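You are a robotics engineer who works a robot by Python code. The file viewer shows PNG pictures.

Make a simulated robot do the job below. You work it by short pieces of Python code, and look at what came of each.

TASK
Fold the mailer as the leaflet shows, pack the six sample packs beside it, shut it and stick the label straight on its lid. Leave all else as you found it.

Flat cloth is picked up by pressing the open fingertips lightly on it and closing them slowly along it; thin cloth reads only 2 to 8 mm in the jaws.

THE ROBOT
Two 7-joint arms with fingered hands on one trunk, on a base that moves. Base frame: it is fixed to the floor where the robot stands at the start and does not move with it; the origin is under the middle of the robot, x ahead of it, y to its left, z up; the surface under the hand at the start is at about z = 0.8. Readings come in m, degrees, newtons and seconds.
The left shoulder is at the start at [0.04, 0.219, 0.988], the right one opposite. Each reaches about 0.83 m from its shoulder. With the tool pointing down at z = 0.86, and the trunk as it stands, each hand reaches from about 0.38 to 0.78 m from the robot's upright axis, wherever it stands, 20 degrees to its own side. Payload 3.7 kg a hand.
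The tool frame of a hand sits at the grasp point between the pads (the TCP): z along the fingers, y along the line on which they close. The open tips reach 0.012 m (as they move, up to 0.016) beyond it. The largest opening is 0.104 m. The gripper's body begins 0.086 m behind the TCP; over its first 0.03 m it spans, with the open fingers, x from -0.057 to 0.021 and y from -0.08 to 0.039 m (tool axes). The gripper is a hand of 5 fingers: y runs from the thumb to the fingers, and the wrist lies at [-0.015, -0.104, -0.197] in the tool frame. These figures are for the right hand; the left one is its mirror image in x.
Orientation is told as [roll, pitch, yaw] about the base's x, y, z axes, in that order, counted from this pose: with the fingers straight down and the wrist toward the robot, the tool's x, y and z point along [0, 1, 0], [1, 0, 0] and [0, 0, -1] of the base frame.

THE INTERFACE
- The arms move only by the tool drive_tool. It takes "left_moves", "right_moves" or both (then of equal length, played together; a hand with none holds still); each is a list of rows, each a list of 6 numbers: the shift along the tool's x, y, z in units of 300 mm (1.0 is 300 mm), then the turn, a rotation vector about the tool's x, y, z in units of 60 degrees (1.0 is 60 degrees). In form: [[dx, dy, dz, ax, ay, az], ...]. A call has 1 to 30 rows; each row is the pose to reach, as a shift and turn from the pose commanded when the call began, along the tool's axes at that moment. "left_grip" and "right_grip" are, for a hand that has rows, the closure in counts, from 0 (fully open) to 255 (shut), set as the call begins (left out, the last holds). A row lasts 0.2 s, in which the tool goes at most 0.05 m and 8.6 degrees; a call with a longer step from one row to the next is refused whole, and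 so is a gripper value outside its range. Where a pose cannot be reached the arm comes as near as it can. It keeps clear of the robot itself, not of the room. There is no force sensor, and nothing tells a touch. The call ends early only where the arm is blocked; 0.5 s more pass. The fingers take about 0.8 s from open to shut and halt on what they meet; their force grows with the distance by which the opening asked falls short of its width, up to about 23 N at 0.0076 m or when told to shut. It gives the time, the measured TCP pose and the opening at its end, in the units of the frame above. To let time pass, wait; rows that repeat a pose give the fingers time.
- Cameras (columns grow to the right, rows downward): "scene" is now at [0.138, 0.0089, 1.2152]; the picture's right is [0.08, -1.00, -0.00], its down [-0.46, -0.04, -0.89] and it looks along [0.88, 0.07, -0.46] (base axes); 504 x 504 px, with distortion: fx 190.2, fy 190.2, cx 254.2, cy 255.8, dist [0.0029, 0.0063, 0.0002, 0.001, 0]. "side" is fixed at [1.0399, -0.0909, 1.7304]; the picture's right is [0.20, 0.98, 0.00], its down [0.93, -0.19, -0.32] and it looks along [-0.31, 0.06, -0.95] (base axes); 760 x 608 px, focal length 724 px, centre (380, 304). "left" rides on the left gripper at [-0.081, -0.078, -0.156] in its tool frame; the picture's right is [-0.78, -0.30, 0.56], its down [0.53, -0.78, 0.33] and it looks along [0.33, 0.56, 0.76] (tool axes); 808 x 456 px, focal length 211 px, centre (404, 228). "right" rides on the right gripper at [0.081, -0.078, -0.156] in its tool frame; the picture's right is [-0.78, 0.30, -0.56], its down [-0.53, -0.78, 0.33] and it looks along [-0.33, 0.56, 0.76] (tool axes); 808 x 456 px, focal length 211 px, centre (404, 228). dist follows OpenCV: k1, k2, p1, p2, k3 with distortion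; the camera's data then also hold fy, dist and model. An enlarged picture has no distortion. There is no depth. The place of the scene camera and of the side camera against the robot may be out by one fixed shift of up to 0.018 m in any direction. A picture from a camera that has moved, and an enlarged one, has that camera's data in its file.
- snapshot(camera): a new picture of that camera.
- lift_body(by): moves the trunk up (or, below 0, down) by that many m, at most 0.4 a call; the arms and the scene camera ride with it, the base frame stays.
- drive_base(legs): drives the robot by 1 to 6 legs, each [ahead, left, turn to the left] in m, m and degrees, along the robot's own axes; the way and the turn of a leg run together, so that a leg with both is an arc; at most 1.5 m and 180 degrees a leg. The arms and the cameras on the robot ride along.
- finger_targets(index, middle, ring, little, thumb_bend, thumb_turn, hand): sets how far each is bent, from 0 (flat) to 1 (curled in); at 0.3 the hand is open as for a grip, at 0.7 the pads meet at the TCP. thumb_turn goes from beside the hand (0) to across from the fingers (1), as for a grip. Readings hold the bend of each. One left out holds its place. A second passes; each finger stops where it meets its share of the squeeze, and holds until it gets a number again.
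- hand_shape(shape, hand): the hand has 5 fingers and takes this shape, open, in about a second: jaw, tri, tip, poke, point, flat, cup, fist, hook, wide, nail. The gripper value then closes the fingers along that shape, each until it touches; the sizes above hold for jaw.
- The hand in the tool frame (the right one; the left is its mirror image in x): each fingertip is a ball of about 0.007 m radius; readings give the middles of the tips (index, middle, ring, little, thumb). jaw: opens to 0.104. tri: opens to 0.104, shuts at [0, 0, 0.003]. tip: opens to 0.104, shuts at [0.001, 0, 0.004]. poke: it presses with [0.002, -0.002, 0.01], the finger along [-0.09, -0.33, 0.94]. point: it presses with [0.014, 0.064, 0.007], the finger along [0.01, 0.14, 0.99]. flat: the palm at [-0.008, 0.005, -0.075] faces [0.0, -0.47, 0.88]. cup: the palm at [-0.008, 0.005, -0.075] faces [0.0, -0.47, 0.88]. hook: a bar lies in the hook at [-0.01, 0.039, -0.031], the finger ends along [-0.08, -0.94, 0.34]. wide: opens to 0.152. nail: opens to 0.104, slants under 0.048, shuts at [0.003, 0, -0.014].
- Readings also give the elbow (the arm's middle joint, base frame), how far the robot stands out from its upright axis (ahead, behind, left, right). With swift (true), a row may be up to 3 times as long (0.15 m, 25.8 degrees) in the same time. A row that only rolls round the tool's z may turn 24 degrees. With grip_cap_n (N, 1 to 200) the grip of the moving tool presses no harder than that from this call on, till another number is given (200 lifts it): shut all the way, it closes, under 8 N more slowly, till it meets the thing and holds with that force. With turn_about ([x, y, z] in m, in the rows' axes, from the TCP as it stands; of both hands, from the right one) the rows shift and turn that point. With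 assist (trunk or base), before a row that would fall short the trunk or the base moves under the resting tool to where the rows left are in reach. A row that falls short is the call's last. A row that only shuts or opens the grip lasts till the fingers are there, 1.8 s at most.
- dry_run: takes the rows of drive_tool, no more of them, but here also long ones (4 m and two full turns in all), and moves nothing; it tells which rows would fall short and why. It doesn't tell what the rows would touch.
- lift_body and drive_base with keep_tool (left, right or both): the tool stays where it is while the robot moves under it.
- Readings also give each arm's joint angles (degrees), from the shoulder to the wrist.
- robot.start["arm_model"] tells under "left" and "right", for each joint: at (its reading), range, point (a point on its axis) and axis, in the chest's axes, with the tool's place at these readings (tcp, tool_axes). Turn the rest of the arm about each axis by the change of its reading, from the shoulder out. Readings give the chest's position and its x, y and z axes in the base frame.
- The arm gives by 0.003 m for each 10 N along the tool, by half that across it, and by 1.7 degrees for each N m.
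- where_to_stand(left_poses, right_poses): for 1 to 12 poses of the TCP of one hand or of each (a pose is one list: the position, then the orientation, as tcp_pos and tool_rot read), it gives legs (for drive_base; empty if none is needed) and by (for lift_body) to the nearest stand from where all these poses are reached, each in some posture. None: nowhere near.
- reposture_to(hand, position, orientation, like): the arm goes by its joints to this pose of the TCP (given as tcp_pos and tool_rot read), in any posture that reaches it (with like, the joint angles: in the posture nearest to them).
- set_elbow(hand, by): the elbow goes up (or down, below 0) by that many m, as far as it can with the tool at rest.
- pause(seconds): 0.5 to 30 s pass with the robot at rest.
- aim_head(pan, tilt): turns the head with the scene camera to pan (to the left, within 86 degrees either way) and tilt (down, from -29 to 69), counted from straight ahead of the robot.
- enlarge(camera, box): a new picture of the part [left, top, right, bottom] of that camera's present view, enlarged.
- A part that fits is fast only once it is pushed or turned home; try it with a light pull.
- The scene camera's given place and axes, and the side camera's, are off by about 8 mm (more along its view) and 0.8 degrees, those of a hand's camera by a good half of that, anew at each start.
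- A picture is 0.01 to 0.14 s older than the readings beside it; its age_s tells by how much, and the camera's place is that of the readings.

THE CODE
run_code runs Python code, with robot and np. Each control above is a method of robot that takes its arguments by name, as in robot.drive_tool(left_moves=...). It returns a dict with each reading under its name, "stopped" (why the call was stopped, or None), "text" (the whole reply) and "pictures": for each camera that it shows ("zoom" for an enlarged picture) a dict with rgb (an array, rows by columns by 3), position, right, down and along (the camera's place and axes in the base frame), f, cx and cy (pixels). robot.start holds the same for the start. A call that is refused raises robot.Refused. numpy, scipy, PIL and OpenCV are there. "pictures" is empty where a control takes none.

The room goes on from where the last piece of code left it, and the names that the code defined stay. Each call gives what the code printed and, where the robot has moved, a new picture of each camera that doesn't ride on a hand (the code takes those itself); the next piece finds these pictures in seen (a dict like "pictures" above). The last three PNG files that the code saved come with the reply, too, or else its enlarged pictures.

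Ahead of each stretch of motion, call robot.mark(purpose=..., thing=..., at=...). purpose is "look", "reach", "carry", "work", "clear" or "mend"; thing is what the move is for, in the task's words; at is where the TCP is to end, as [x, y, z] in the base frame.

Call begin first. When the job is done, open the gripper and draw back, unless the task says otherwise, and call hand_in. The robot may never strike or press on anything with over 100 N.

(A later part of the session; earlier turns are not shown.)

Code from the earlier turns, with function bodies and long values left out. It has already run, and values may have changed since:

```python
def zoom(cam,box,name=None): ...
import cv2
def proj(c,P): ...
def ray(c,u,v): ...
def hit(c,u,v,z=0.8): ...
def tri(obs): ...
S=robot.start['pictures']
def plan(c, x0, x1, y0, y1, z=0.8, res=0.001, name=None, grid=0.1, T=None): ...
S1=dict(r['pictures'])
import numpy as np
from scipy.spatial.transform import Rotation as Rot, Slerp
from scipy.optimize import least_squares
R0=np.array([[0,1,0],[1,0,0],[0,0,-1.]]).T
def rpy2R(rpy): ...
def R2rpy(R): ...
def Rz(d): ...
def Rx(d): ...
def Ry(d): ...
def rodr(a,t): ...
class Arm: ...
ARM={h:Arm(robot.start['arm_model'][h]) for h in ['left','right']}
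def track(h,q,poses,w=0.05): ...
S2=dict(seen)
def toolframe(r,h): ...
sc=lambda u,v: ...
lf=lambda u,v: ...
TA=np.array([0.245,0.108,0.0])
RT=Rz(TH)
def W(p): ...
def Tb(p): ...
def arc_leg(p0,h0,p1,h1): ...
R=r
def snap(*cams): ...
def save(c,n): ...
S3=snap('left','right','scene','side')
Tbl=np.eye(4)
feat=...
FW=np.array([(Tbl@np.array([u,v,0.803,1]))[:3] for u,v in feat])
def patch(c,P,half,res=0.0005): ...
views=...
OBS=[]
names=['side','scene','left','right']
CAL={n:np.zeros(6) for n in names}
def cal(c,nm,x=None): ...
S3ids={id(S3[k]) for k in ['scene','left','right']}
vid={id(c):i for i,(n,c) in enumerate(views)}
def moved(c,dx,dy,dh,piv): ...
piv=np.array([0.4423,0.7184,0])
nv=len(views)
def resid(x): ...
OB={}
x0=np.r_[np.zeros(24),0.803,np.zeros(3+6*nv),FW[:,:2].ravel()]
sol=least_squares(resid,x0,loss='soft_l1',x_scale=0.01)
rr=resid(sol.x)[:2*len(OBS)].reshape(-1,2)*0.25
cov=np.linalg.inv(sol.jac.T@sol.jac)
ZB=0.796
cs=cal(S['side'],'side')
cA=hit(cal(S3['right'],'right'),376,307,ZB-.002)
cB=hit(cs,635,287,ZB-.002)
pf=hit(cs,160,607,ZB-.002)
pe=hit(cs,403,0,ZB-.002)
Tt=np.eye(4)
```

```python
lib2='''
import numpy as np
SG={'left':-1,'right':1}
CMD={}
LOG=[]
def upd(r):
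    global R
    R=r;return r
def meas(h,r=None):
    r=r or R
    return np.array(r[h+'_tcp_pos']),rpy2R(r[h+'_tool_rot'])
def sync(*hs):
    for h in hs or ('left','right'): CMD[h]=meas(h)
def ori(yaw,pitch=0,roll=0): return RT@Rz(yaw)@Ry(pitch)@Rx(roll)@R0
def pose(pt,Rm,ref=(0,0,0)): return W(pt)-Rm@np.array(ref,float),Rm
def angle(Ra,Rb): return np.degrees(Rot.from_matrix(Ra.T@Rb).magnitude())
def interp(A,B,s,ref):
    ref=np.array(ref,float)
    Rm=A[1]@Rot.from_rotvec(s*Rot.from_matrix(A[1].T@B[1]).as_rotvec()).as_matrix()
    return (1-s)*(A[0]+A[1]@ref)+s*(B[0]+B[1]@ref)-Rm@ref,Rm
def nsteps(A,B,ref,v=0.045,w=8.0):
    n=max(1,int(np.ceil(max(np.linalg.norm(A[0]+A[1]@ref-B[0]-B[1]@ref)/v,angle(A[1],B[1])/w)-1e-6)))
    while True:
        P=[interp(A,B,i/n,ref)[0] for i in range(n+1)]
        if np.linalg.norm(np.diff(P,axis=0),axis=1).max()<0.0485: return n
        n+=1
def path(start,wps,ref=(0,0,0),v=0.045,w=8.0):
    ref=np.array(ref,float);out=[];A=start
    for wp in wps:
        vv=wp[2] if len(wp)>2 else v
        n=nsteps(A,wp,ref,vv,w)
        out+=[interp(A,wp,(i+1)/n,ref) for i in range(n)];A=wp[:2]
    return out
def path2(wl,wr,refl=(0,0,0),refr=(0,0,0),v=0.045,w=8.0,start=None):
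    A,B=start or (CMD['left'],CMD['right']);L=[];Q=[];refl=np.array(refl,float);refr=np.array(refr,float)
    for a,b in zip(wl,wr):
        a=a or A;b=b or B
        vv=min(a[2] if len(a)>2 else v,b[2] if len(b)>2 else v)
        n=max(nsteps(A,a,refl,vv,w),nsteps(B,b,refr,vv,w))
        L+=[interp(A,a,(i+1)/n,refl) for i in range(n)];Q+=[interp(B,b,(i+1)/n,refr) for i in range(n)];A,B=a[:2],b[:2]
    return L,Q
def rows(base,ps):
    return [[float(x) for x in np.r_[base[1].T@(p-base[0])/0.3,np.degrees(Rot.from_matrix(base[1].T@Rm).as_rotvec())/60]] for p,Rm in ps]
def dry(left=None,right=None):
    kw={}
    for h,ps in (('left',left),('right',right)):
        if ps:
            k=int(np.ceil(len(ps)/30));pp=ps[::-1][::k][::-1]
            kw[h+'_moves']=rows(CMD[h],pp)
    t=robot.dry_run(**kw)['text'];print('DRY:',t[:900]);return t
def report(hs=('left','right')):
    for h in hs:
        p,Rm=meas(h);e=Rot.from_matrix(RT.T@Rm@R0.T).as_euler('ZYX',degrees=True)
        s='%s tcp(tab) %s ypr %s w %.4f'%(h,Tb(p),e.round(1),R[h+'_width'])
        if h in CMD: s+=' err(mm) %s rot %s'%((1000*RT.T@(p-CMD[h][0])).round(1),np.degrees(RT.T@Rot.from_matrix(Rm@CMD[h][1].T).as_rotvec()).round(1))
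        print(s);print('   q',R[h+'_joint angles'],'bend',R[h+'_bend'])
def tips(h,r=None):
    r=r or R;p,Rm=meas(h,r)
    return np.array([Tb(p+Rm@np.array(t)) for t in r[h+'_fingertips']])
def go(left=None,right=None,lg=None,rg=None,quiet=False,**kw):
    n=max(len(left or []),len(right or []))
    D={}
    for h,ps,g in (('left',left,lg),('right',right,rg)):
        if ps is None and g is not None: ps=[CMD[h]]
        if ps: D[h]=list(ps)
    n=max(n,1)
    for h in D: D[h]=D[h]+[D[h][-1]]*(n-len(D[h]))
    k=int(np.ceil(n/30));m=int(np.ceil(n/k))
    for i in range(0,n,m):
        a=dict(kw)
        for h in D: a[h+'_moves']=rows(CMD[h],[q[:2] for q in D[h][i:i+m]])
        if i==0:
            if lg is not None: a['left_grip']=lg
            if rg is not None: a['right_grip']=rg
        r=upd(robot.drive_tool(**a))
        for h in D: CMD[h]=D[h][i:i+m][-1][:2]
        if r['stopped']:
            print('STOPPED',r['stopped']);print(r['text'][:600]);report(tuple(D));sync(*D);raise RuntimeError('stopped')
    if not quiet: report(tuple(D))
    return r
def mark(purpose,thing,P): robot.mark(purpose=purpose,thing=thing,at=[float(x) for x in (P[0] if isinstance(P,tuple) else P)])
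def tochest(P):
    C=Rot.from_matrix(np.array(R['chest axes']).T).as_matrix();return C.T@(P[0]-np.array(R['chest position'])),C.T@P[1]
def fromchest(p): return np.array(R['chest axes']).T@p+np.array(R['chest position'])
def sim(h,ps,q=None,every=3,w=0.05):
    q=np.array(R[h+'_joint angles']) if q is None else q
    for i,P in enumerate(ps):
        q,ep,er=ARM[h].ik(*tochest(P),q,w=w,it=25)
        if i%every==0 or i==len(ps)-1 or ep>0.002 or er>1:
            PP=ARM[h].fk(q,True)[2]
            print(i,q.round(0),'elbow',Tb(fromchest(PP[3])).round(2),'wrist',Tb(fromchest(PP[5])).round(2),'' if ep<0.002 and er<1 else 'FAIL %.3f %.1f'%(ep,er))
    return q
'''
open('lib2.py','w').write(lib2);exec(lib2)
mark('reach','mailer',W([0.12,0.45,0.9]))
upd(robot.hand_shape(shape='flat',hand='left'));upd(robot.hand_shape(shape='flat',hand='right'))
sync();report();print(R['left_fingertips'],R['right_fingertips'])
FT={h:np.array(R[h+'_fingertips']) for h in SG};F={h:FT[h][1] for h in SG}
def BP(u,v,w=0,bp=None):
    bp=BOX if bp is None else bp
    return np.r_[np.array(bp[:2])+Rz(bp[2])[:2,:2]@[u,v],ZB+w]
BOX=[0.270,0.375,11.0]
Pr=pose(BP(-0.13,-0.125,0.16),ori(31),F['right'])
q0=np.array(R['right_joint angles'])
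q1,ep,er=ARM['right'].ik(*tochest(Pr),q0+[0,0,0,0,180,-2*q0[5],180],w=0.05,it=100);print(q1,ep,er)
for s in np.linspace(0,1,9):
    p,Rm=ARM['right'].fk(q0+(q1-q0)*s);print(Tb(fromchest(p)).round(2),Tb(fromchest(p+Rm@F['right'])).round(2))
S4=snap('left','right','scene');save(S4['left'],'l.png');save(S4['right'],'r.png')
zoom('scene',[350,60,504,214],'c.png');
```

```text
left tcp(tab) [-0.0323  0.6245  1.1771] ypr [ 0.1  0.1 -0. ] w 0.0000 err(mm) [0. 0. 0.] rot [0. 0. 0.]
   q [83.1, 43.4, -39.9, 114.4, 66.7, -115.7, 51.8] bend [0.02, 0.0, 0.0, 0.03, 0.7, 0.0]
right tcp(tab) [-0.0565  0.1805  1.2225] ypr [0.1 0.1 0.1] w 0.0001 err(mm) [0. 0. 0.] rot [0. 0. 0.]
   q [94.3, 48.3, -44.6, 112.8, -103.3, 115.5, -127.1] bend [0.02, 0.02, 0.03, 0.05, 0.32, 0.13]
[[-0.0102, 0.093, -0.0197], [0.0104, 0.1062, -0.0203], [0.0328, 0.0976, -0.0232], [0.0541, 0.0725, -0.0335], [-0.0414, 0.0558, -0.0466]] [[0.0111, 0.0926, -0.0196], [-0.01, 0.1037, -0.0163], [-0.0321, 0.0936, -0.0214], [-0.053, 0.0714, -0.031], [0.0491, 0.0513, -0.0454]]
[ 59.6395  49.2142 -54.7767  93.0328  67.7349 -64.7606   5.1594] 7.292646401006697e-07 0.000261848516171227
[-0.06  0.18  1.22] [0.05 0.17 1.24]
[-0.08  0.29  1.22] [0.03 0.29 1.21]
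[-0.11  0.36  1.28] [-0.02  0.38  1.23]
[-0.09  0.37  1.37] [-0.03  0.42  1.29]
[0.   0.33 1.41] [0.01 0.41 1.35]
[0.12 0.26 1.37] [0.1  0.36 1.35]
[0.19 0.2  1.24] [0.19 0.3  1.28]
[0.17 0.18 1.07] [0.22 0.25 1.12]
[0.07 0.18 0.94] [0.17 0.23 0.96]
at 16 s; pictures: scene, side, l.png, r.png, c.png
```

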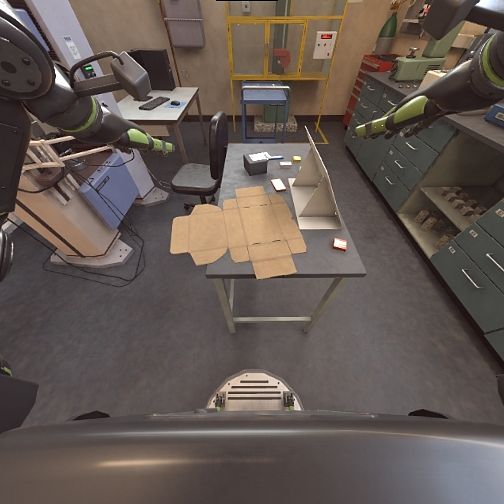

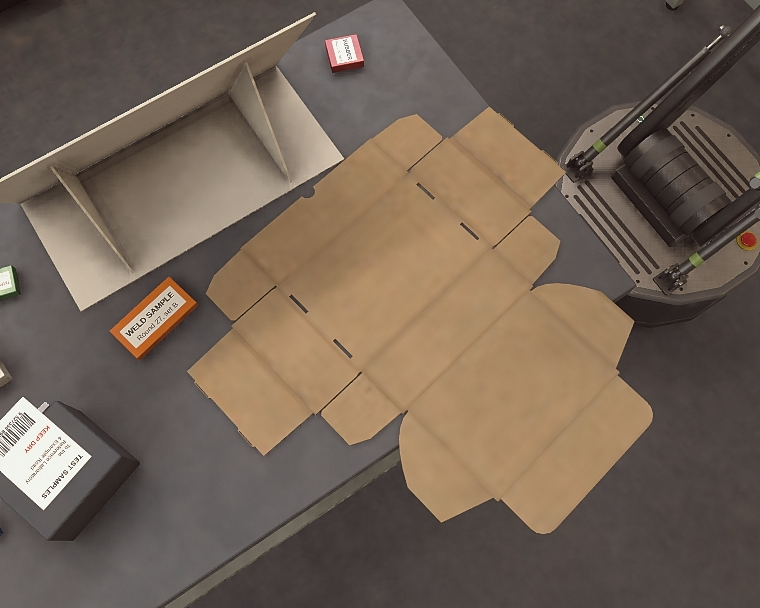

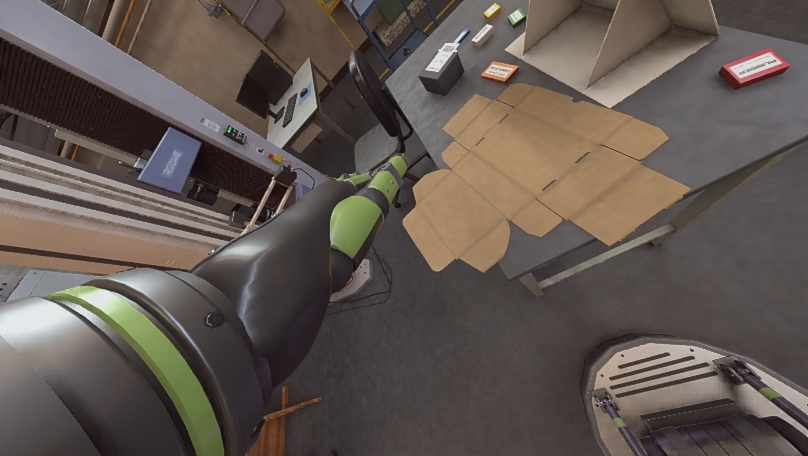

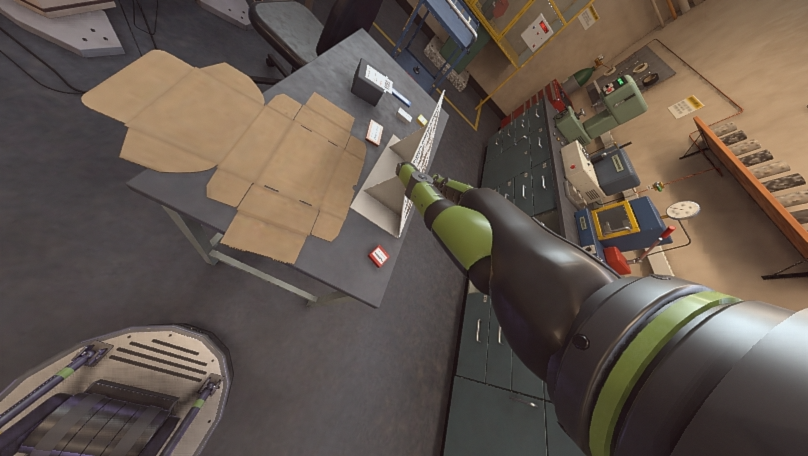

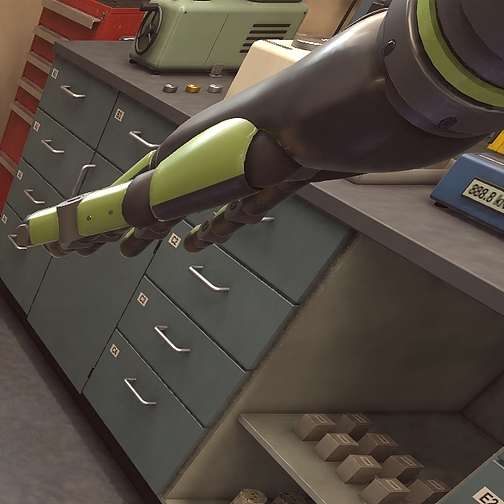

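```python
Pr=pose([0.05,0.25,0.97],ori(31),F['right'])
q1,ep,er=ARM['right'].ik(*tochest(Pr),q0+[0,0,0,0,180,-2*q0[5],180],w=0.05,it=100);print(q1,ep,er)
for s in np.linspace(0,1,9):
    p,Rm=ARM['right'].fk(q0+(q1-q0)*s);print(Tb(fromchest(p)).round(2),Tb(fromchest(p+Rm@F['right'])).round(2))
mark('reach','mailer',Pr)
try:
    r=upd(robot.reposture_to(hand='right',position=[float(x) for x in Pr[0]],orientation=[float(x) for x in R2rpy(Pr[1])],like=[float(x) for x in q1]))
    print(r['stopped'],r['time_s']);CMD['right']=Pr;report()
except robot.Refused as e: print('refused',e)
```

```text
[ 52.4436  62.0648 -52.2806 122.3168  63.276  -67.4222  23.7189] 3.877759922922375e-06 0.0004833217526034036
[-0.06  0.18  1.22] [0.05 0.17 1.24]
[-0.09  0.29  1.21] [0.02 0.28 1.2 ]
[-0.13  0.36  1.26] [-0.04  0.37  1.2 ]
[-0.14  0.38  1.33] [-0.09  0.42  1.25]
[-0.07  0.35  1.38] [-0.08  0.42  1.31]
[0.02 0.3  1.35] [-0.02  0.39  1.33]
[0.08 0.25 1.23] [0.07 0.35 1.28]
[0.06 0.22 1.08] [0.11 0.29 1.14]
[-0.04  0.21  0.95] [0.05 0.25 0.97]
None 22.1
left tcp(tab) [-0.0323  0.6245  1.1771] ypr [ 0.1  0.1 -0. ] w 0.0000 err(mm) [-0.  -0.1  0. ] rot [0. 0. 0.]
   q [82.7, 43.5, -39.9, 114.7, 66.5, -115.5, 51.9] bend [0.01, 0.0, 0.0, 0.04, 0.7, 0.0]
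right tcp(tab) [-0.0436  0.2049  0.9545] ypr [30.9  0.  -0.1] w 0.0001 err(mm) [ 0.4 -0.3  0.8] rot [-0.1 -0.1 -0.1]
   q [50.9, 61.6, -50.7, 122.6, 62.7, -68.2, 23.6] bend [0.02, 0.0, 0.0, 0.03, 0.7, 0.0]
at 22 s; pictures: scene, side
```

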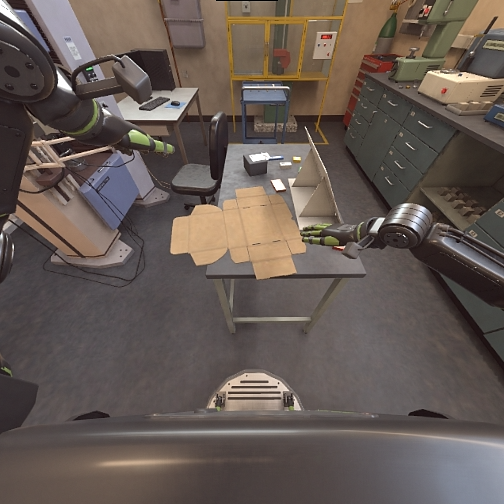

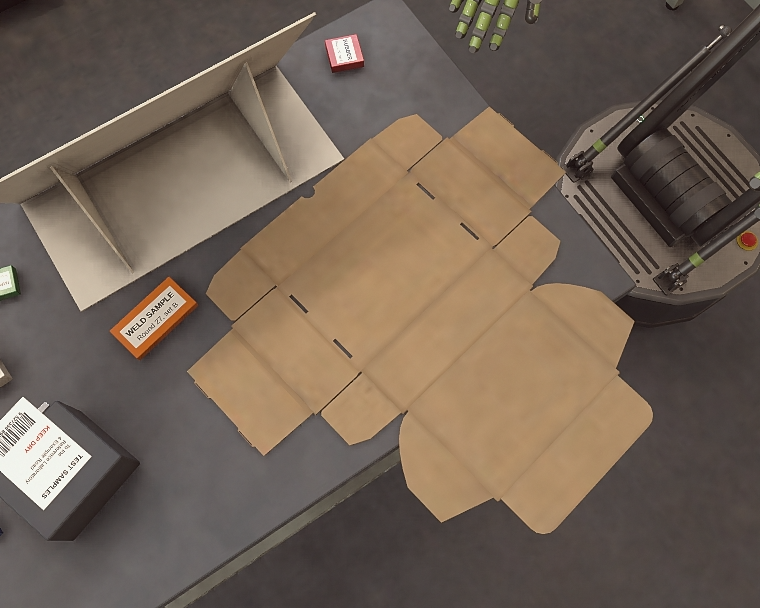

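```python
FT={h:np.array(R[h+'_fingertips']) for h in SG};F={h:FT[h][1] for h in SG};print(FT)
def dragposes(bp,w):
    return pose(BP(-0.045,0.055,w+0.007,bp),ori(bp[2]-28,3),F['left']),pose(BP(-0.065,-0.12,w+0.007,bp),ori(bp[2]+22,3),F['right'])
a,b=dragposes(BOX,0.03)
L,Q=path2([a],[b],F['left'],F['right'])
BT=[0.10,0.43,0.0]
a2,b2=dragposes(BT,0)
L2,Q2=path2([a2],[b2],F['left'],F['right'],start=(a,b))
dry(L+L2,Q+Q2)
mark('reach','mailer',a)
go(L,Q)
S5=snap('left','right','scene','side');save(S5['left'],'l.png');save(S5['right'],'r.png')
```

```text
{'left': array([[-0.011 ,  0.094 , -0.0218],
       [ 0.0104,  0.1062, -0.0203],
       [ 0.0328,  0.0976, -0.0232],
       [ 0.0536,  0.0728, -0.0319],
       [-0.0414,  0.0558, -0.0466]]), 'right': array([[ 0.0111,  0.0926, -0.0196],
       [-0.0111,  0.1053, -0.0184],
       [-0.0327,  0.0985, -0.0242],
       [-0.054 ,  0.0731, -0.0328],
       [ 0.0408,  0.0562, -0.0471]])}
DRY: every row is in reach
left fingertips at the last pose, as now bent (base frame): [[0.695, 0.253, 0.806], [0.715, 0.239, 0.804], [0.738, 0.244, 0.809], [0.762, 0.266, 0.818], [0.669, 0.292, 0.834]]
right fingertips at the last pose, as now bent (base frame): [[0.553, 0.215, 0.805], [0.546, 0.19, 0.804], [0.525, 0.18, 0.809], [0.493, 0.184, 0.818], [0.55, 0.261, 0.834]]
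left tcp(tab) [0.1108 0.4424 0.822 ] ypr [-17.1   3.    0.3] w 0.0000 err(mm) [1.  0.6 3.7] rot [ 0.3 -0.1 -0.1]
   q [61.1, 16.5, -72.5, 71.6, 40.0, -61.3, 39.6] bend [0.01, 0.0, 0.0, 0.02, 0.7, 0.0]
right tcp(tab) [0.1353 0.1936 0.8198] ypr [33.1  3.1  0.2] w 0.0001 err(mm) [ 1.2 -2.7 -0.3] rot [0.1 0.2 0.1]
   q [56.5, 32.9, -57.1, 63.5, 66.7, -55.0, -12.5] bend [0.02, 0.0, 0.0, 0.03, 0.7, 0.0]
at 25 s; pictures: scene, side, l.png, r.png
```

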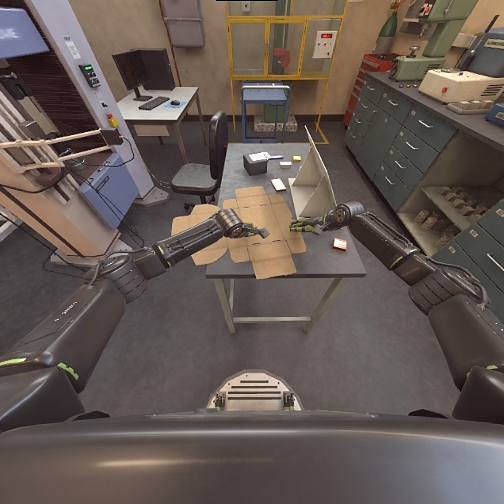

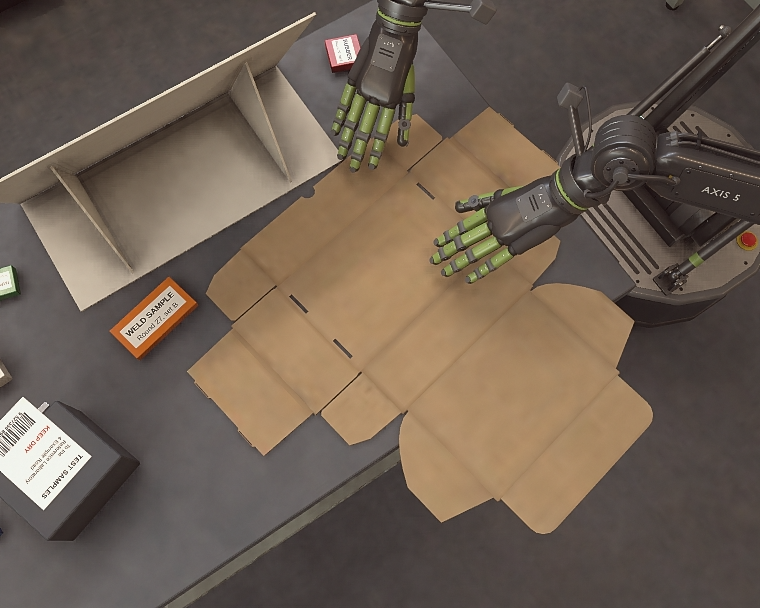

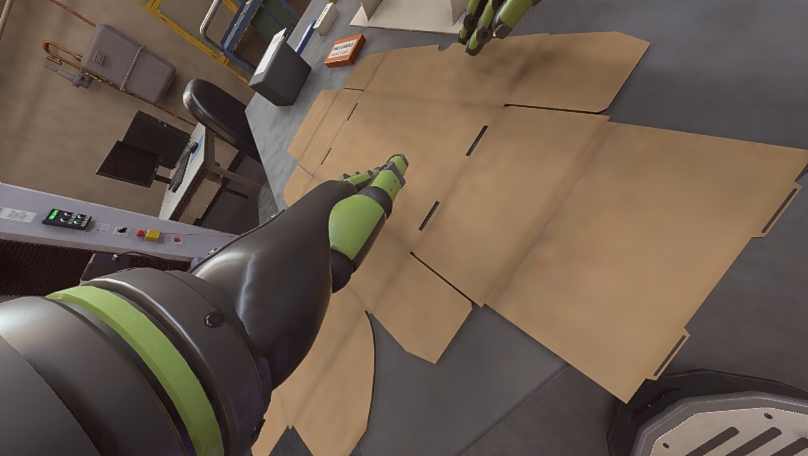

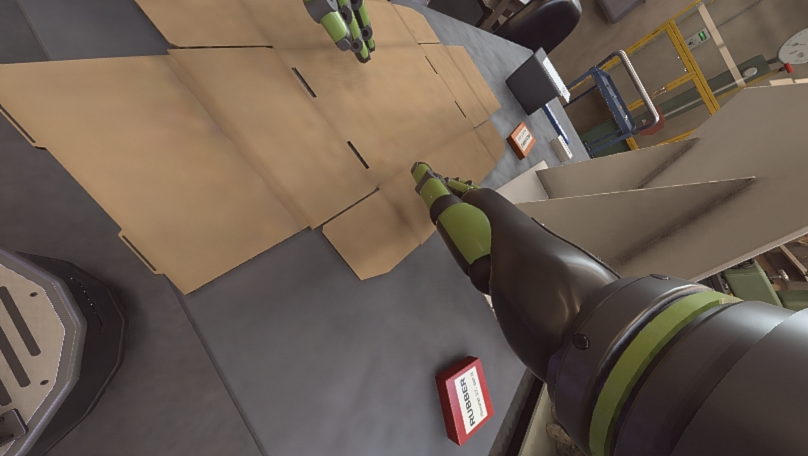

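```python
FW2=np.c_[sol.x[28+6*nv:].reshape(-1,2),np.full(len(FW),sol.x[24])]
cs=cal(S['side'],'side')
for nm in ['left','right']:
    c=S5[nm];cc=cal(c,nm);views.append((nm,c));S3ids.add(id(c));n=0
    for j,P in enumerate(FW2):
        t=cv2.GaussianBlur(patch(cs,P,0.018),(0,0),0.8);s=patch(cc,P,0.036)
        if s is None: continue
        m=cv2.matchTemplate(s,t,cv2.TM_CCOEFF_NORMED);_,mx,_,(cx,cy)=cv2.minMaxLoc(m)
        if mx<0.9 or min(cx,cy)==0 or max(cx,cy)==m.shape[0]-1: continue
        Q_=P+np.array([(cy-36)*0.0005,(cx-36)*0.0005,0]);OBS.append((nm,c,j,*proj(cc,Q_)[0]));n+=1
    print(nm,n)
vid={id(c):i for i,(n,c) in enumerate(views)};nv=len(views);OB={}
for nm,c in [('side',S['side'])]+views:
    o=[q for q in OBS if q[1] is c];OB[id(c)]=(np.array([q[2] for q in o]),np.array([q[3:] for q in o]))
x0=np.r_[sol.x[:28],np.zeros(6*nv),FW2[:,:2].ravel()]
sol=least_squares(resid,x0,loss='soft_l1',x_scale=0.01)
rr=resid(sol.x)[:2*len(OBS)].reshape(-1,2)*0.25
print('z',sol.x[24],'med px',np.median(np.linalg.norm(rr,axis=1)),'base',sol.x[25:27],np.degrees(sol.x[27]))
for i,n in enumerate(names): CAL[n]=sol.x[6*i:6*i+6];print(n,CAL[n][:3],np.degrees(CAL[n][3:]))
print(sol.x[28:28+6*nv].reshape(-1,6)[-4:])
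cov=np.linalg.inv(sol.jac.T@sol.jac);print('sd z',np.sqrt(cov[24,24]),np.sqrt(np.diag(cov)[25:28]))
def drawtips(c,im=None,r=None):
    im=c['rgb'].copy() if im is None else im
    for h in SG:
        for t in tips(h,r):
            P=W(t);d=(P-c['position'])@c['along']
            if d<0.02: continue
            u,v=proj(c,P)[0]
            if abs(u)<5000 and abs(v)<5000: cv2.circle(im,(int(u*16-8),int(v*16-8)),int(16*0.007*c['f']/d),(255,0,0),1,cv2.LINE_AA,4)
    return im
save(drawtips(cal(zoom('side',[310,80,560,300]),'side')),'a.png')
save(drawtips(cal(zoom('left',[320,0,560,200]),'left')),'b.png')
save(drawtips(cal(zoom('right',[280,0,520,220]),'right')),'c.png')
```

```text
left 14
right 11
z 0.7980320333530808 med px 0.11564074483920833 base [-0.0015 -0.0009] -0.033357791123825344
side [0.0043 0.0054 0.0022] [-0.3868  0.4535 -0.5484]
scene [ 0.0023 -0.0076 -0.0221] [ 0.0244  0.1853 -0.1528]
left [0.0001 0.005  0.0068] [-0.3685 -0.2305 -0.3404]
right [-0.0057  0.0026 -0.0012] [-0.2033 -0.1641 -0.3014]
[[-0.0001 -0.      0.0004 -0.0002 -0.0003 -0.0001]
 [ 0.001  -0.0001 -0.0001  0.0003  0.     -0.0002]
 [ 0.0003 -0.0016  0.0002  0.0006  0.     -0.0001]
 [-0.0011  0.     -0.      0.0001  0.0002  0.0002]]
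sd z 0.0026133916833371443 [0.0019 0.0019 0.0009]
at 25 s; pictures: a.png, b.png, c.png
```

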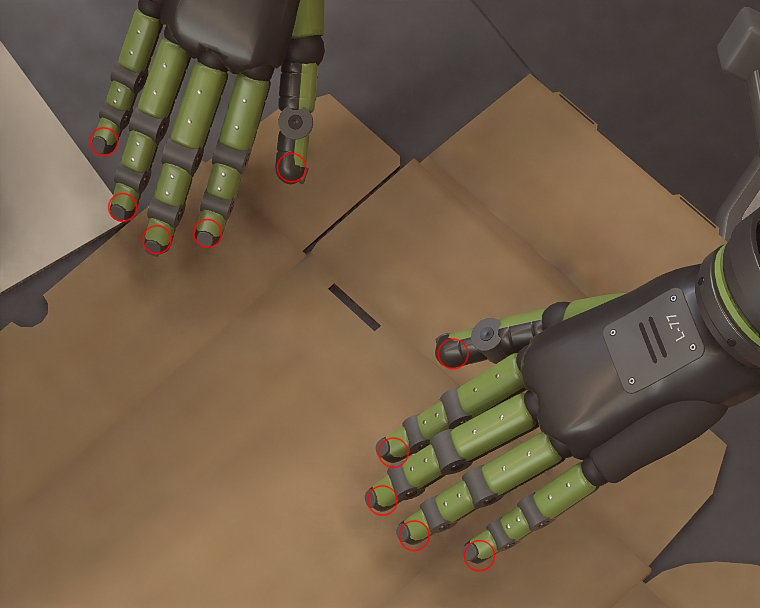

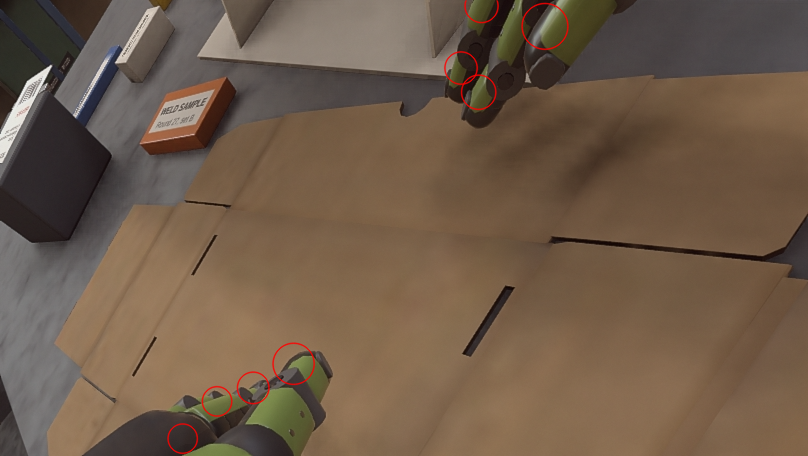

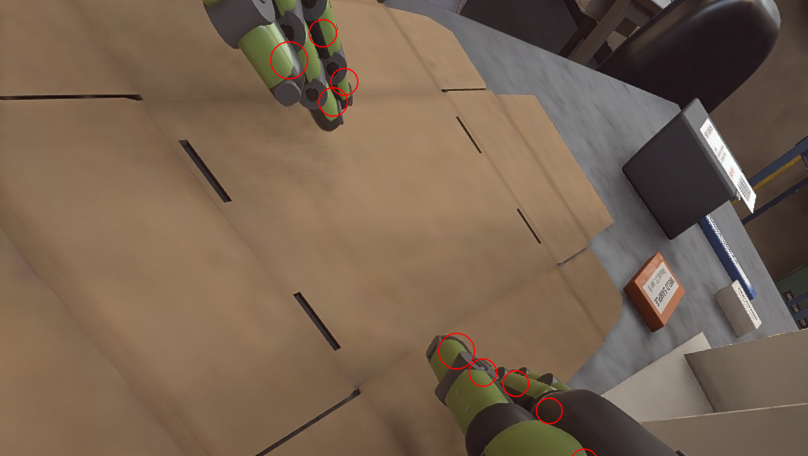

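```python
z1=zoom('left',[420,0,555,76]);z2=zoom('right',[290,0,425,76])
z3=zoom('left',[330,135,465,211]);z4=zoom('right',[370,140,505,216])
def stack(ims,name,cols=2):
    h=max(i.shape[0] for i in ims);w=max(i.shape[1] for i in ims);n=len(ims);rws=(n+cols-1)//cols
    o=np.zeros((h*rws,w*cols,3),np.uint8)
    for k,i in enumerate(ims): o[(k//cols)*h:(k//cols)*h+i.shape[0],(k%cols)*w:(k%cols)*w+i.shape[1]]=i
    save(o,name)
stack([drawtips(z) for z in (z1,z3)],'a.png',1);stack([drawtips(z) for z in (z2,z4)],'b.png',1)
z5=zoom('scene',[245,190,345,290]);save(drawtips(cal(z5,'scene')),'c.png')
print(R['left_fingertips'],R['right_fingertips'])
```

```text
[[-0.011, 0.094, -0.0218], [0.0104, 0.1062, -0.0203], [0.0328, 0.0976, -0.0232], [0.0544, 0.0732, -0.0333], [-0.0414, 0.0558, -0.0466]] [[0.0111, 0.0926, -0.0196], [-0.0111, 0.1053, -0.0184], [-0.0327, 0.0985, -0.0242], [-0.054, 0.0731, -0.0328], [0.0408, 0.0562, -0.0471]]
at 25 s; pictures: a.png, b.png, c.png
```

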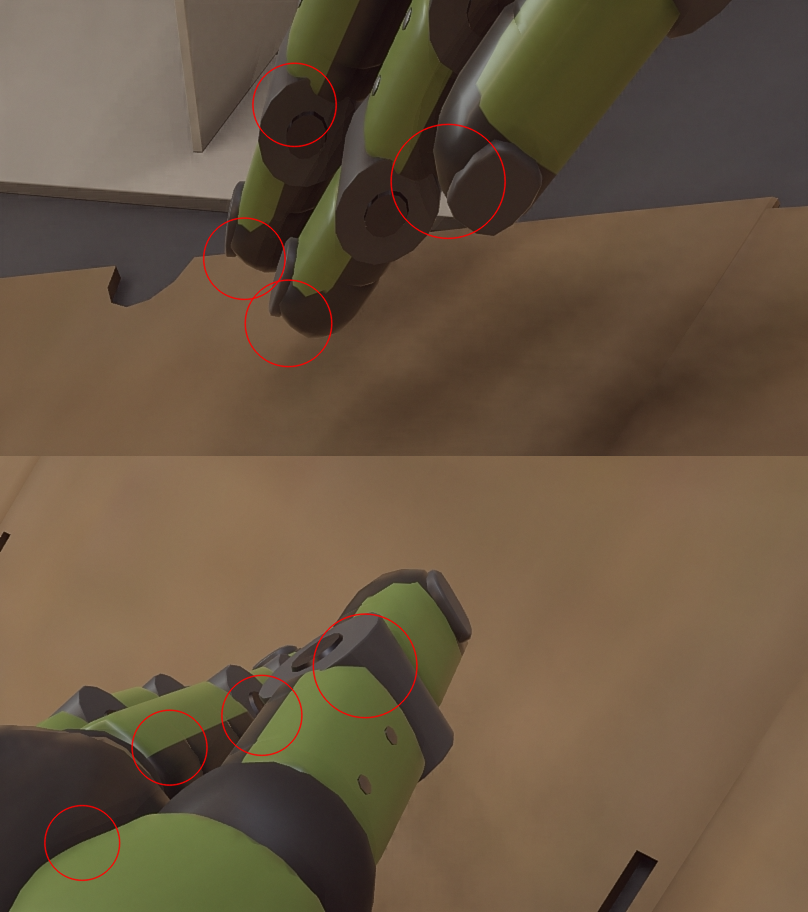

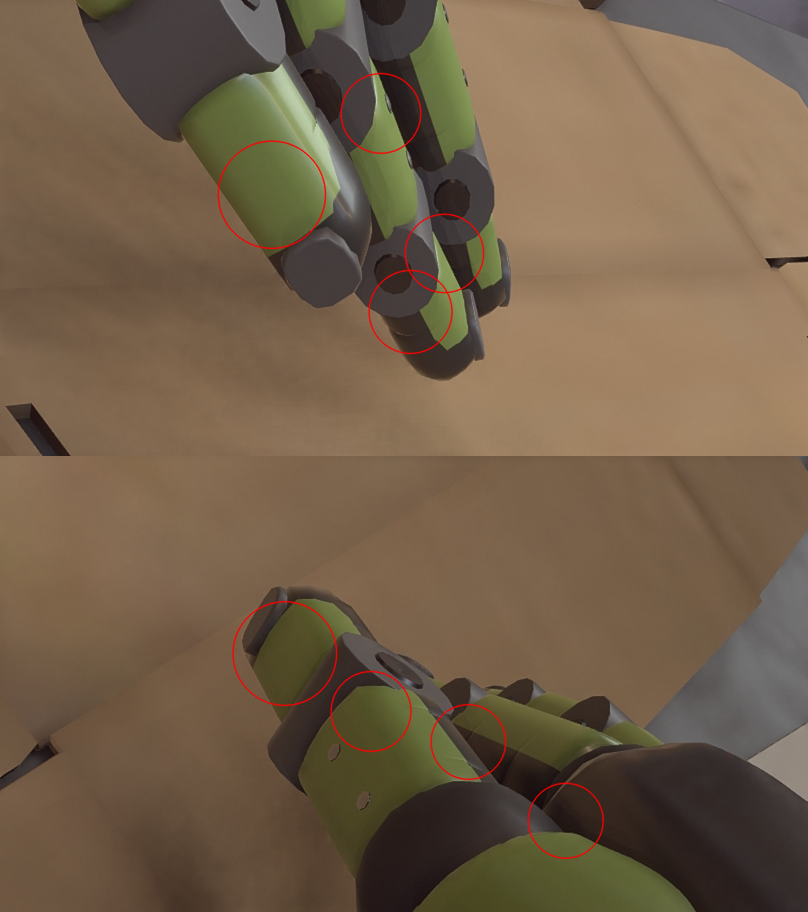

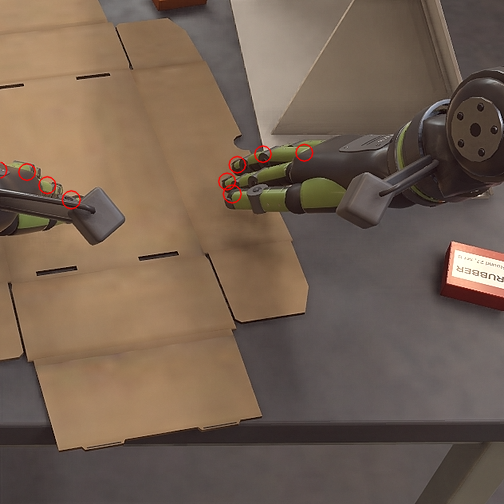

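```python
tl,tr=[np.array([W(t) for t in tips(h)]) for h in ('left','right')]
zs=zoom('side',[310,80,560,300])
TOB=[('left',z1,tr[0],313,305),('left',z1,tr[1],262,243),('left',z1,tr[4],490,178),('left',z3,tl[4],408,166),
('right',z2,tl[0],441,345),('right',z2,tl[1],478,286),('right',z2,tl[4],320,243),('right',z4,tr[4],303,181),
('side',zs,tr[0],207,235),('side',zs,tr[1],157,242),('side',zs,tr[2],121,209),('side',zs,tr[4],291,171),('side',zs,tl[0],389,449),('side',zs,tl[1],378,498),('side',zs,tl[2],410,533),('side',zs,tl[4],449,352)]
res0=resid
def resid2(x):
    cs={n:x[6*i:6*i+6] for i,n in enumerate(names)};out=[]
    for nm,c,P,u,v in TOB:
        cc=cal(c,nm,cs[nm])
        if nm!='side': cc=moved(cc,*x[25:28],piv)
        Pm=Rot.from_rotvec([0,0,x[27]]).as_matrix()@(P-piv)+piv+[x[25],x[26],0]
        d=(Pm-cc['position'])@cc['along']
        out+=list((proj(cc,Pm)[0]-[u,v])*d/cc['f']/0.0008)
    return np.r_[res0(x),out]
sol=least_squares(resid2,sol.x,loss='soft_l1',x_scale=0.01)
rr=resid2(sol.x);print((rr[-2*len(TOB):]*0.8).reshape(-1,2).round(1).tolist());rr=rr[:2*len(OBS)].reshape(-1,2)*0.25
print('z',sol.x[24],'med px',np.median(np.linalg.norm(rr,axis=1)),'base',sol.x[25:27],np.degrees(sol.x[27]))
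for i,n in enumerate(names): CAL[n]=sol.x[6*i:6*i+6];print(n,CAL[n][:3],np.degrees(CAL[n][3:]))
cov=np.linalg.inv(sol.jac.T@sol.jac);print('sd z',np.sqrt(cov[24,24]),np.sqrt(np.diag(cov)[25:28]))
FW2=np.c_[sol.x[28+6*nv:].reshape(-1,2),np.full(len(FW),sol.x[24])]
A_=np.array(feat);B_=np.array([Tb(p)[:2] for p in FW2])
M,_=cv2.estimateAffinePartial2D(A_,B_);print(M,np.hypot(M[0,0],M[1,0]),np.degrees(np.arctan2(M[1,0],M[0,0])))
```

```text
[[2.6, -1.1], [3.7, -1.6], [1.2, -3.2], [-0.5, 2.7], [0.1, -0.5], [-0.9, -0.5], [-0.7, -0.5], [-0.1, 4.0], [-0.5, 0.2], [-0.6, -0.3], [0.5, 0.3], [-0.8, -0.3], [0.3, 1.8], [0.3, 1.0], [0.0, 0.9], [-0.1, 1.5]]
z 0.80513161917667 med px 0.12486296661011308 base [-0.0027 -0.0001] -0.030665673233203215
side [ 0.0048  0.0042 -0.0066] [-0.3436  0.4424 -0.6049]
scene [ 0.0021 -0.0136 -0.028 ] [-0.0296  0.1683 -0.1757]
left [-0.0042  0.002  -0.0002] [-0.3974 -0.2611 -0.3609]
right [-0.0021 -0.0002 -0.0076] [-0.1616 -0.173  -0.3397]
sd z 0.000681092242586327 [0.001  0.0008 0.0009]
[[ 0.982  -0.1969  0.2676]
 [ 0.1969  0.982   0.3802]] 1.001575253091821 11.337700551911373
at 25 s; pictures: 069_zoom.png
```

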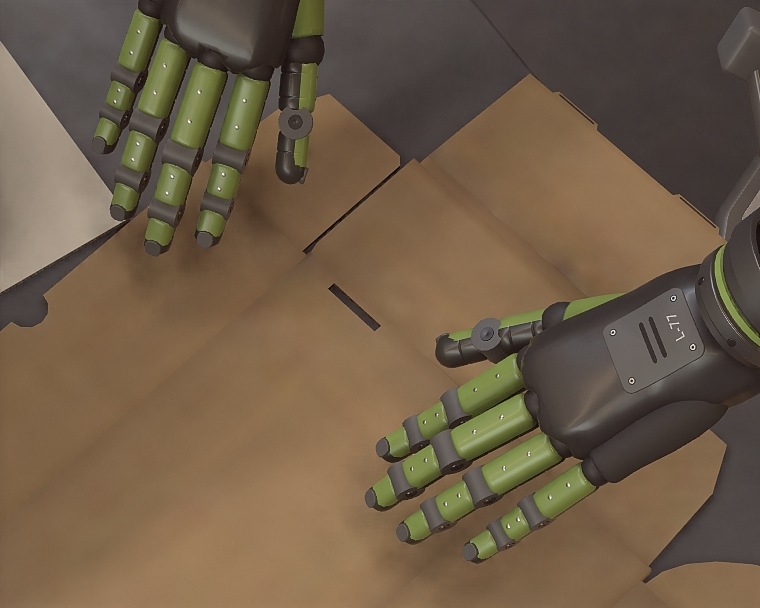

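```python
ZB=0.803
print(tips('left'),tips('right'))
sync()
a,b=dragposes(BOX,-0.004)
L,Q=path2([a],[b],F['left'],F['right'],v=0.01)
mark('reach','mailer',a)
go(L,Q);print(tips('left'),tips('right'));print(R['left_fingertips'],R['right_fingertips'])
```

```text
[[0.1984 0.4038 0.8388]
 [0.2162 0.4207 0.8368]
 [0.2147 0.4446 0.8402]
 [0.1983 0.4722 0.8517]
 [0.1541 0.3855 0.8654]] [[0.2076 0.2539 0.8344]
 [0.2303 0.2422 0.8324]
 [0.2367 0.2206 0.8385]
 [0.2275 0.1891 0.8484]
 [0.1622 0.2597 0.8639]]
left tcp(tab) [0.1079 0.4407 0.7931] ypr [-17.    2.1  -0.2] w 0.0000 err(mm) [-2.  -1.1  1.8] rot [-0.5 -0.8  0. ]
   q [58.2, 15.4, -73.0, 68.7, 37.3, -56.8, 40.1] bend [0.0, 0.0, 0.0, 0.03, 0.7, 0.0]
right tcp(tab) [0.1328 0.1987 0.7946] ypr [33.1  2.8  0.2] w 0.0001 err(mm) [-1.3  2.4  1.5] rot [ 0.3 -0.1  0.1]
   q [54.5, 31.3, -57.2, 61.0, 66.1, -52.0, -13.9] bend [0.02, 0.0, 0.0, 0.03, 0.7, 0.0]
[[0.1968 0.4024 0.8123]
 [0.2142 0.4196 0.8102]
 [0.2116 0.4433 0.8126]
 [0.1946 0.4708 0.8224]
 [0.1508 0.3844 0.8378]] [[0.205  0.259  0.8097]
 [0.2279 0.2489 0.8091]
 [0.2341 0.2256 0.8138]
 [0.2248 0.1941 0.8236]
 [0.1596 0.2647 0.839 ]]
[[-0.0107, 0.0955, -0.0227], [0.0109, 0.1071, -0.0211], [0.0328, 0.0976, -0.0232], [0.0541, 0.073, -0.0322], [-0.0414, 0.0558, -0.0466]] [[0.0111, 0.0926, -0.0196], [-0.0098, 0.1063, -0.0198], [-0.0327, 0.0985, -0.0242], [-0.054, 0.0731, -0.0328], [0.0408, 0.0562, -0.0471]]
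at 27 s; pictures: scene, side
```

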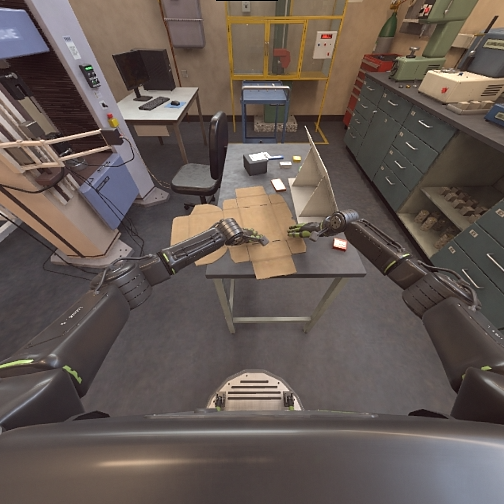

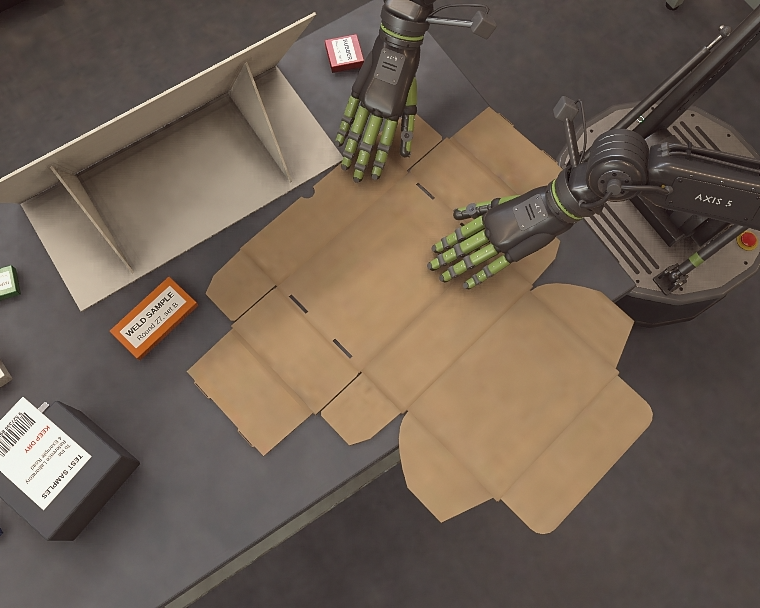

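```python
def shiftcmd(h,d): CMD[h]=(CMD[h][0]+RT@np.array(d,float),CMD[h][1])
shiftcmd('right',[-0.0012,0.0027,0.0003]);shiftcmd('left',[-0.001,-0.0006,0])
def moveP(P,bp0,bp1,dz=0):
    c0=W([bp0[0],bp0[1],0]);c1=W([bp1[0],bp1[1],0]);Rr=Rz(bp1[2]-bp0[2])
    return c1+Rr@(P[0]-c0)+[0,0,dz],Rr@P[1]
BOX=[0.269,0.379,11.3];BT=[0.10,0.432,0.0]
mid=[0.235,0.405,10.5]
wl=[moveP(CMD['left'],BOX,b_,-0.002) for b_ in (BOX,mid,BT)];wr=[moveP(CMD['right'],BOX,b_,-0.002) for b_ in (BOX,mid,BT)]
L,Q=path2(wl,wr,F['left'],F['right'],v=0.022)
mark('carry','mailer',wl[-1])
go(L,Q);print(tips('left'),tips('right'))
def sideplan(name='a.png',z=None,box=(-0.25,0.45,0.15,0.9),res=0.0008):
    c=cal(robot.snapshot(camera='side')['pictures']['side'],'side')
    return plan(c,*box,z=z or ZB,res=res,name=name,T=Tt,grid=0.05)
sideplan();
```

```text
left tcp(tab) [-0.0461  0.5226  0.7916] ypr [-28.2   1.6  -0.4] w 0.0000 err(mm) [-1.3 -1.7  2.3] rot [-1.  -1.   0.1]
   q [47.7, 44.4, -75.6, 110.8, 33.2, -57.4, 43.9] bend [0.01, 0.0, 0.0, 0.02, 0.7, 0.0]
right tcp(tab) [-0.0687  0.2841  0.7922] ypr [21.4  2.2 -0.1] w 0.0001 err(mm) [0.1 1.9 0.8] rot [ 0.2 -0.8 -0.3]
   q [32.4, 43.4, -59.6, 116.5, 26.2, -67.3, 42.8] bend [0.01, 0.0, 0.0, 0.0, 0.7, 0.0]
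[[ 0.0315  0.4665  0.81  ]
 [ 0.0527  0.4825  0.8082]
 [ 0.056   0.5052  0.8118]
 [ 0.046   0.5356  0.8237]
 [-0.0152  0.4594  0.8369]] [[ 0.0152  0.3291  0.81  ]
 [ 0.0351  0.3138  0.8084]
 [ 0.0357  0.29    0.8127]
 [ 0.0249  0.2615  0.8282]
 [-0.0296  0.3433  0.837 ]]
at 30 s; pictures: scene, side, a.png
```

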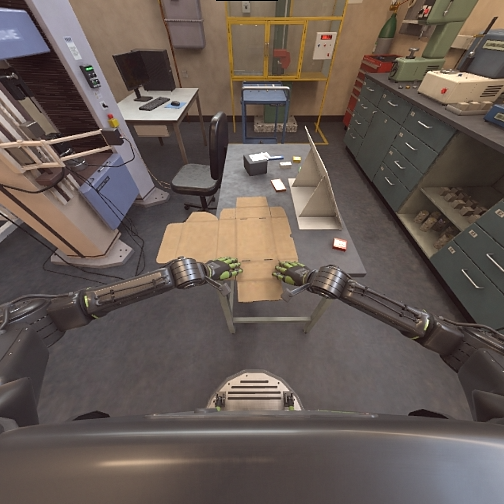

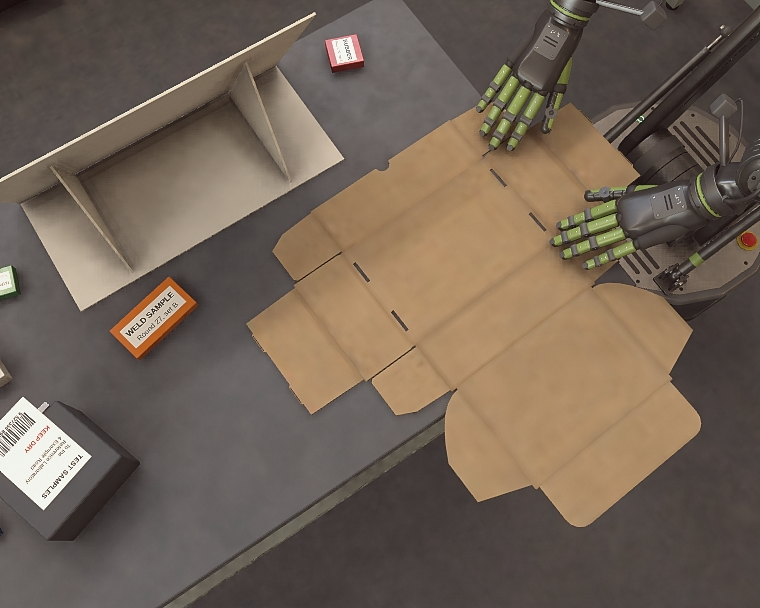

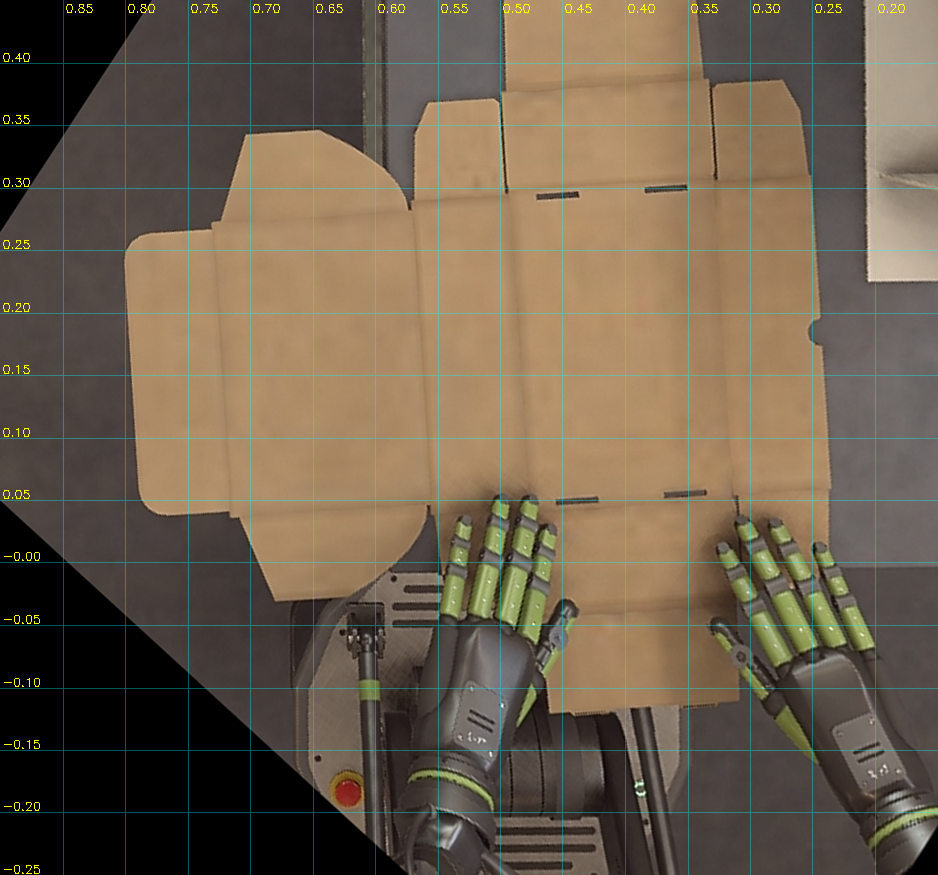

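```python
BOX=[0.174,0.402,3.6];BT=[0.089,0.408,3.6]
def dp(bp,w): return pose(BP(-0.02,0.055,w+0.007,bp),ori(-28,8),F['left']),pose(BP(-0.03,-0.095,w+0.007,bp),ori(24,8),F['right'])
def up(P,dz): return (P[0]+[0,0,dz],P[1])
a1,b1=dp(BOX,0.012);a2,b2=dp(BOX,-0.012);a3,b3=dp(BT,-0.012)
L,Q=path2([up(CMD['left'],0.018),a1,a2+(0.012,)],[up(CMD['right'],0.018),b1,b2],F['left'],F['right'])
mark('mend','mailer',a2);go(L,Q)
L,Q=path2([a3],[b3],F['left'],F['right'],v=0.012)
mark('carry','mailer',a3);go(L,Q);print(tips('left'),tips('right'))
sideplan();
```

```text
left tcp(tab) [0.0485 0.4955 0.7976] ypr [-28.1   6.2  -0.4] w 0.0000 err(mm) [-1.9 -1.6  4.9] rot [-1.2 -1.4 -0.1]
   q [57.6, 29.6, -75.1, 84.7, 48.2, -57.6, 29.2] bend [0.0, 0.0, 0.0, 0.0, 0.7, 0.0]
right tcp(tab) [0.048  0.2734 0.7977] ypr [23.6  6.6 -0.3] w 0.0001 err(mm) [0.1 1.4 3.3] rot [ 0.3 -1.4 -0.4]
   q [47.1, 32.7, -58.9, 87.6, 43.2, -64.0, 22.9] bend [0.0, 0.0, 0.0, 0.0, 0.7, 0.0]
left tcp(tab) [-0.032   0.5016  0.7973] ypr [-28.1   5.9  -0.2] w 0.0000 err(mm) [ 2.6 -1.6  4.6] rot [-1.2 -1.8 -0.1]
   q [52.3, 38.2, -76.4, 105.3, 39.3, -62.7, 41.7] bend [0.0, 0.0, 0.01, 0.0, 0.7, 0.0]
right tcp(tab) [-0.0338  0.2795  0.7984] ypr [23.5  6.  -0.4] w 0.0001 err(mm) [3.3 1.6 4. ] rot [ 0.4 -2.  -0.5]
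   q [39.9, 40.5, -60.5, 108.2, 35.9, -68.4, 35.5] bend [0.0, 0.0, 0.0, 0.0, 0.7, 0.0]
[[0.0481 0.4455 0.809 ]
 [0.0699 0.4596 0.8082]
 [0.0707 0.4842 0.8104]
 [0.0645 0.5127 0.8264]
 [0.0018 0.4368 0.8381]] [[0.0517 0.3301 0.8132]
 [0.0701 0.313  0.807 ]
 [0.0713 0.2898 0.8124]
 [0.0625 0.2614 0.8294]
 [0.0055 0.3415 0.8391]]
at 34 s; pictures: scene, side, a.png
```

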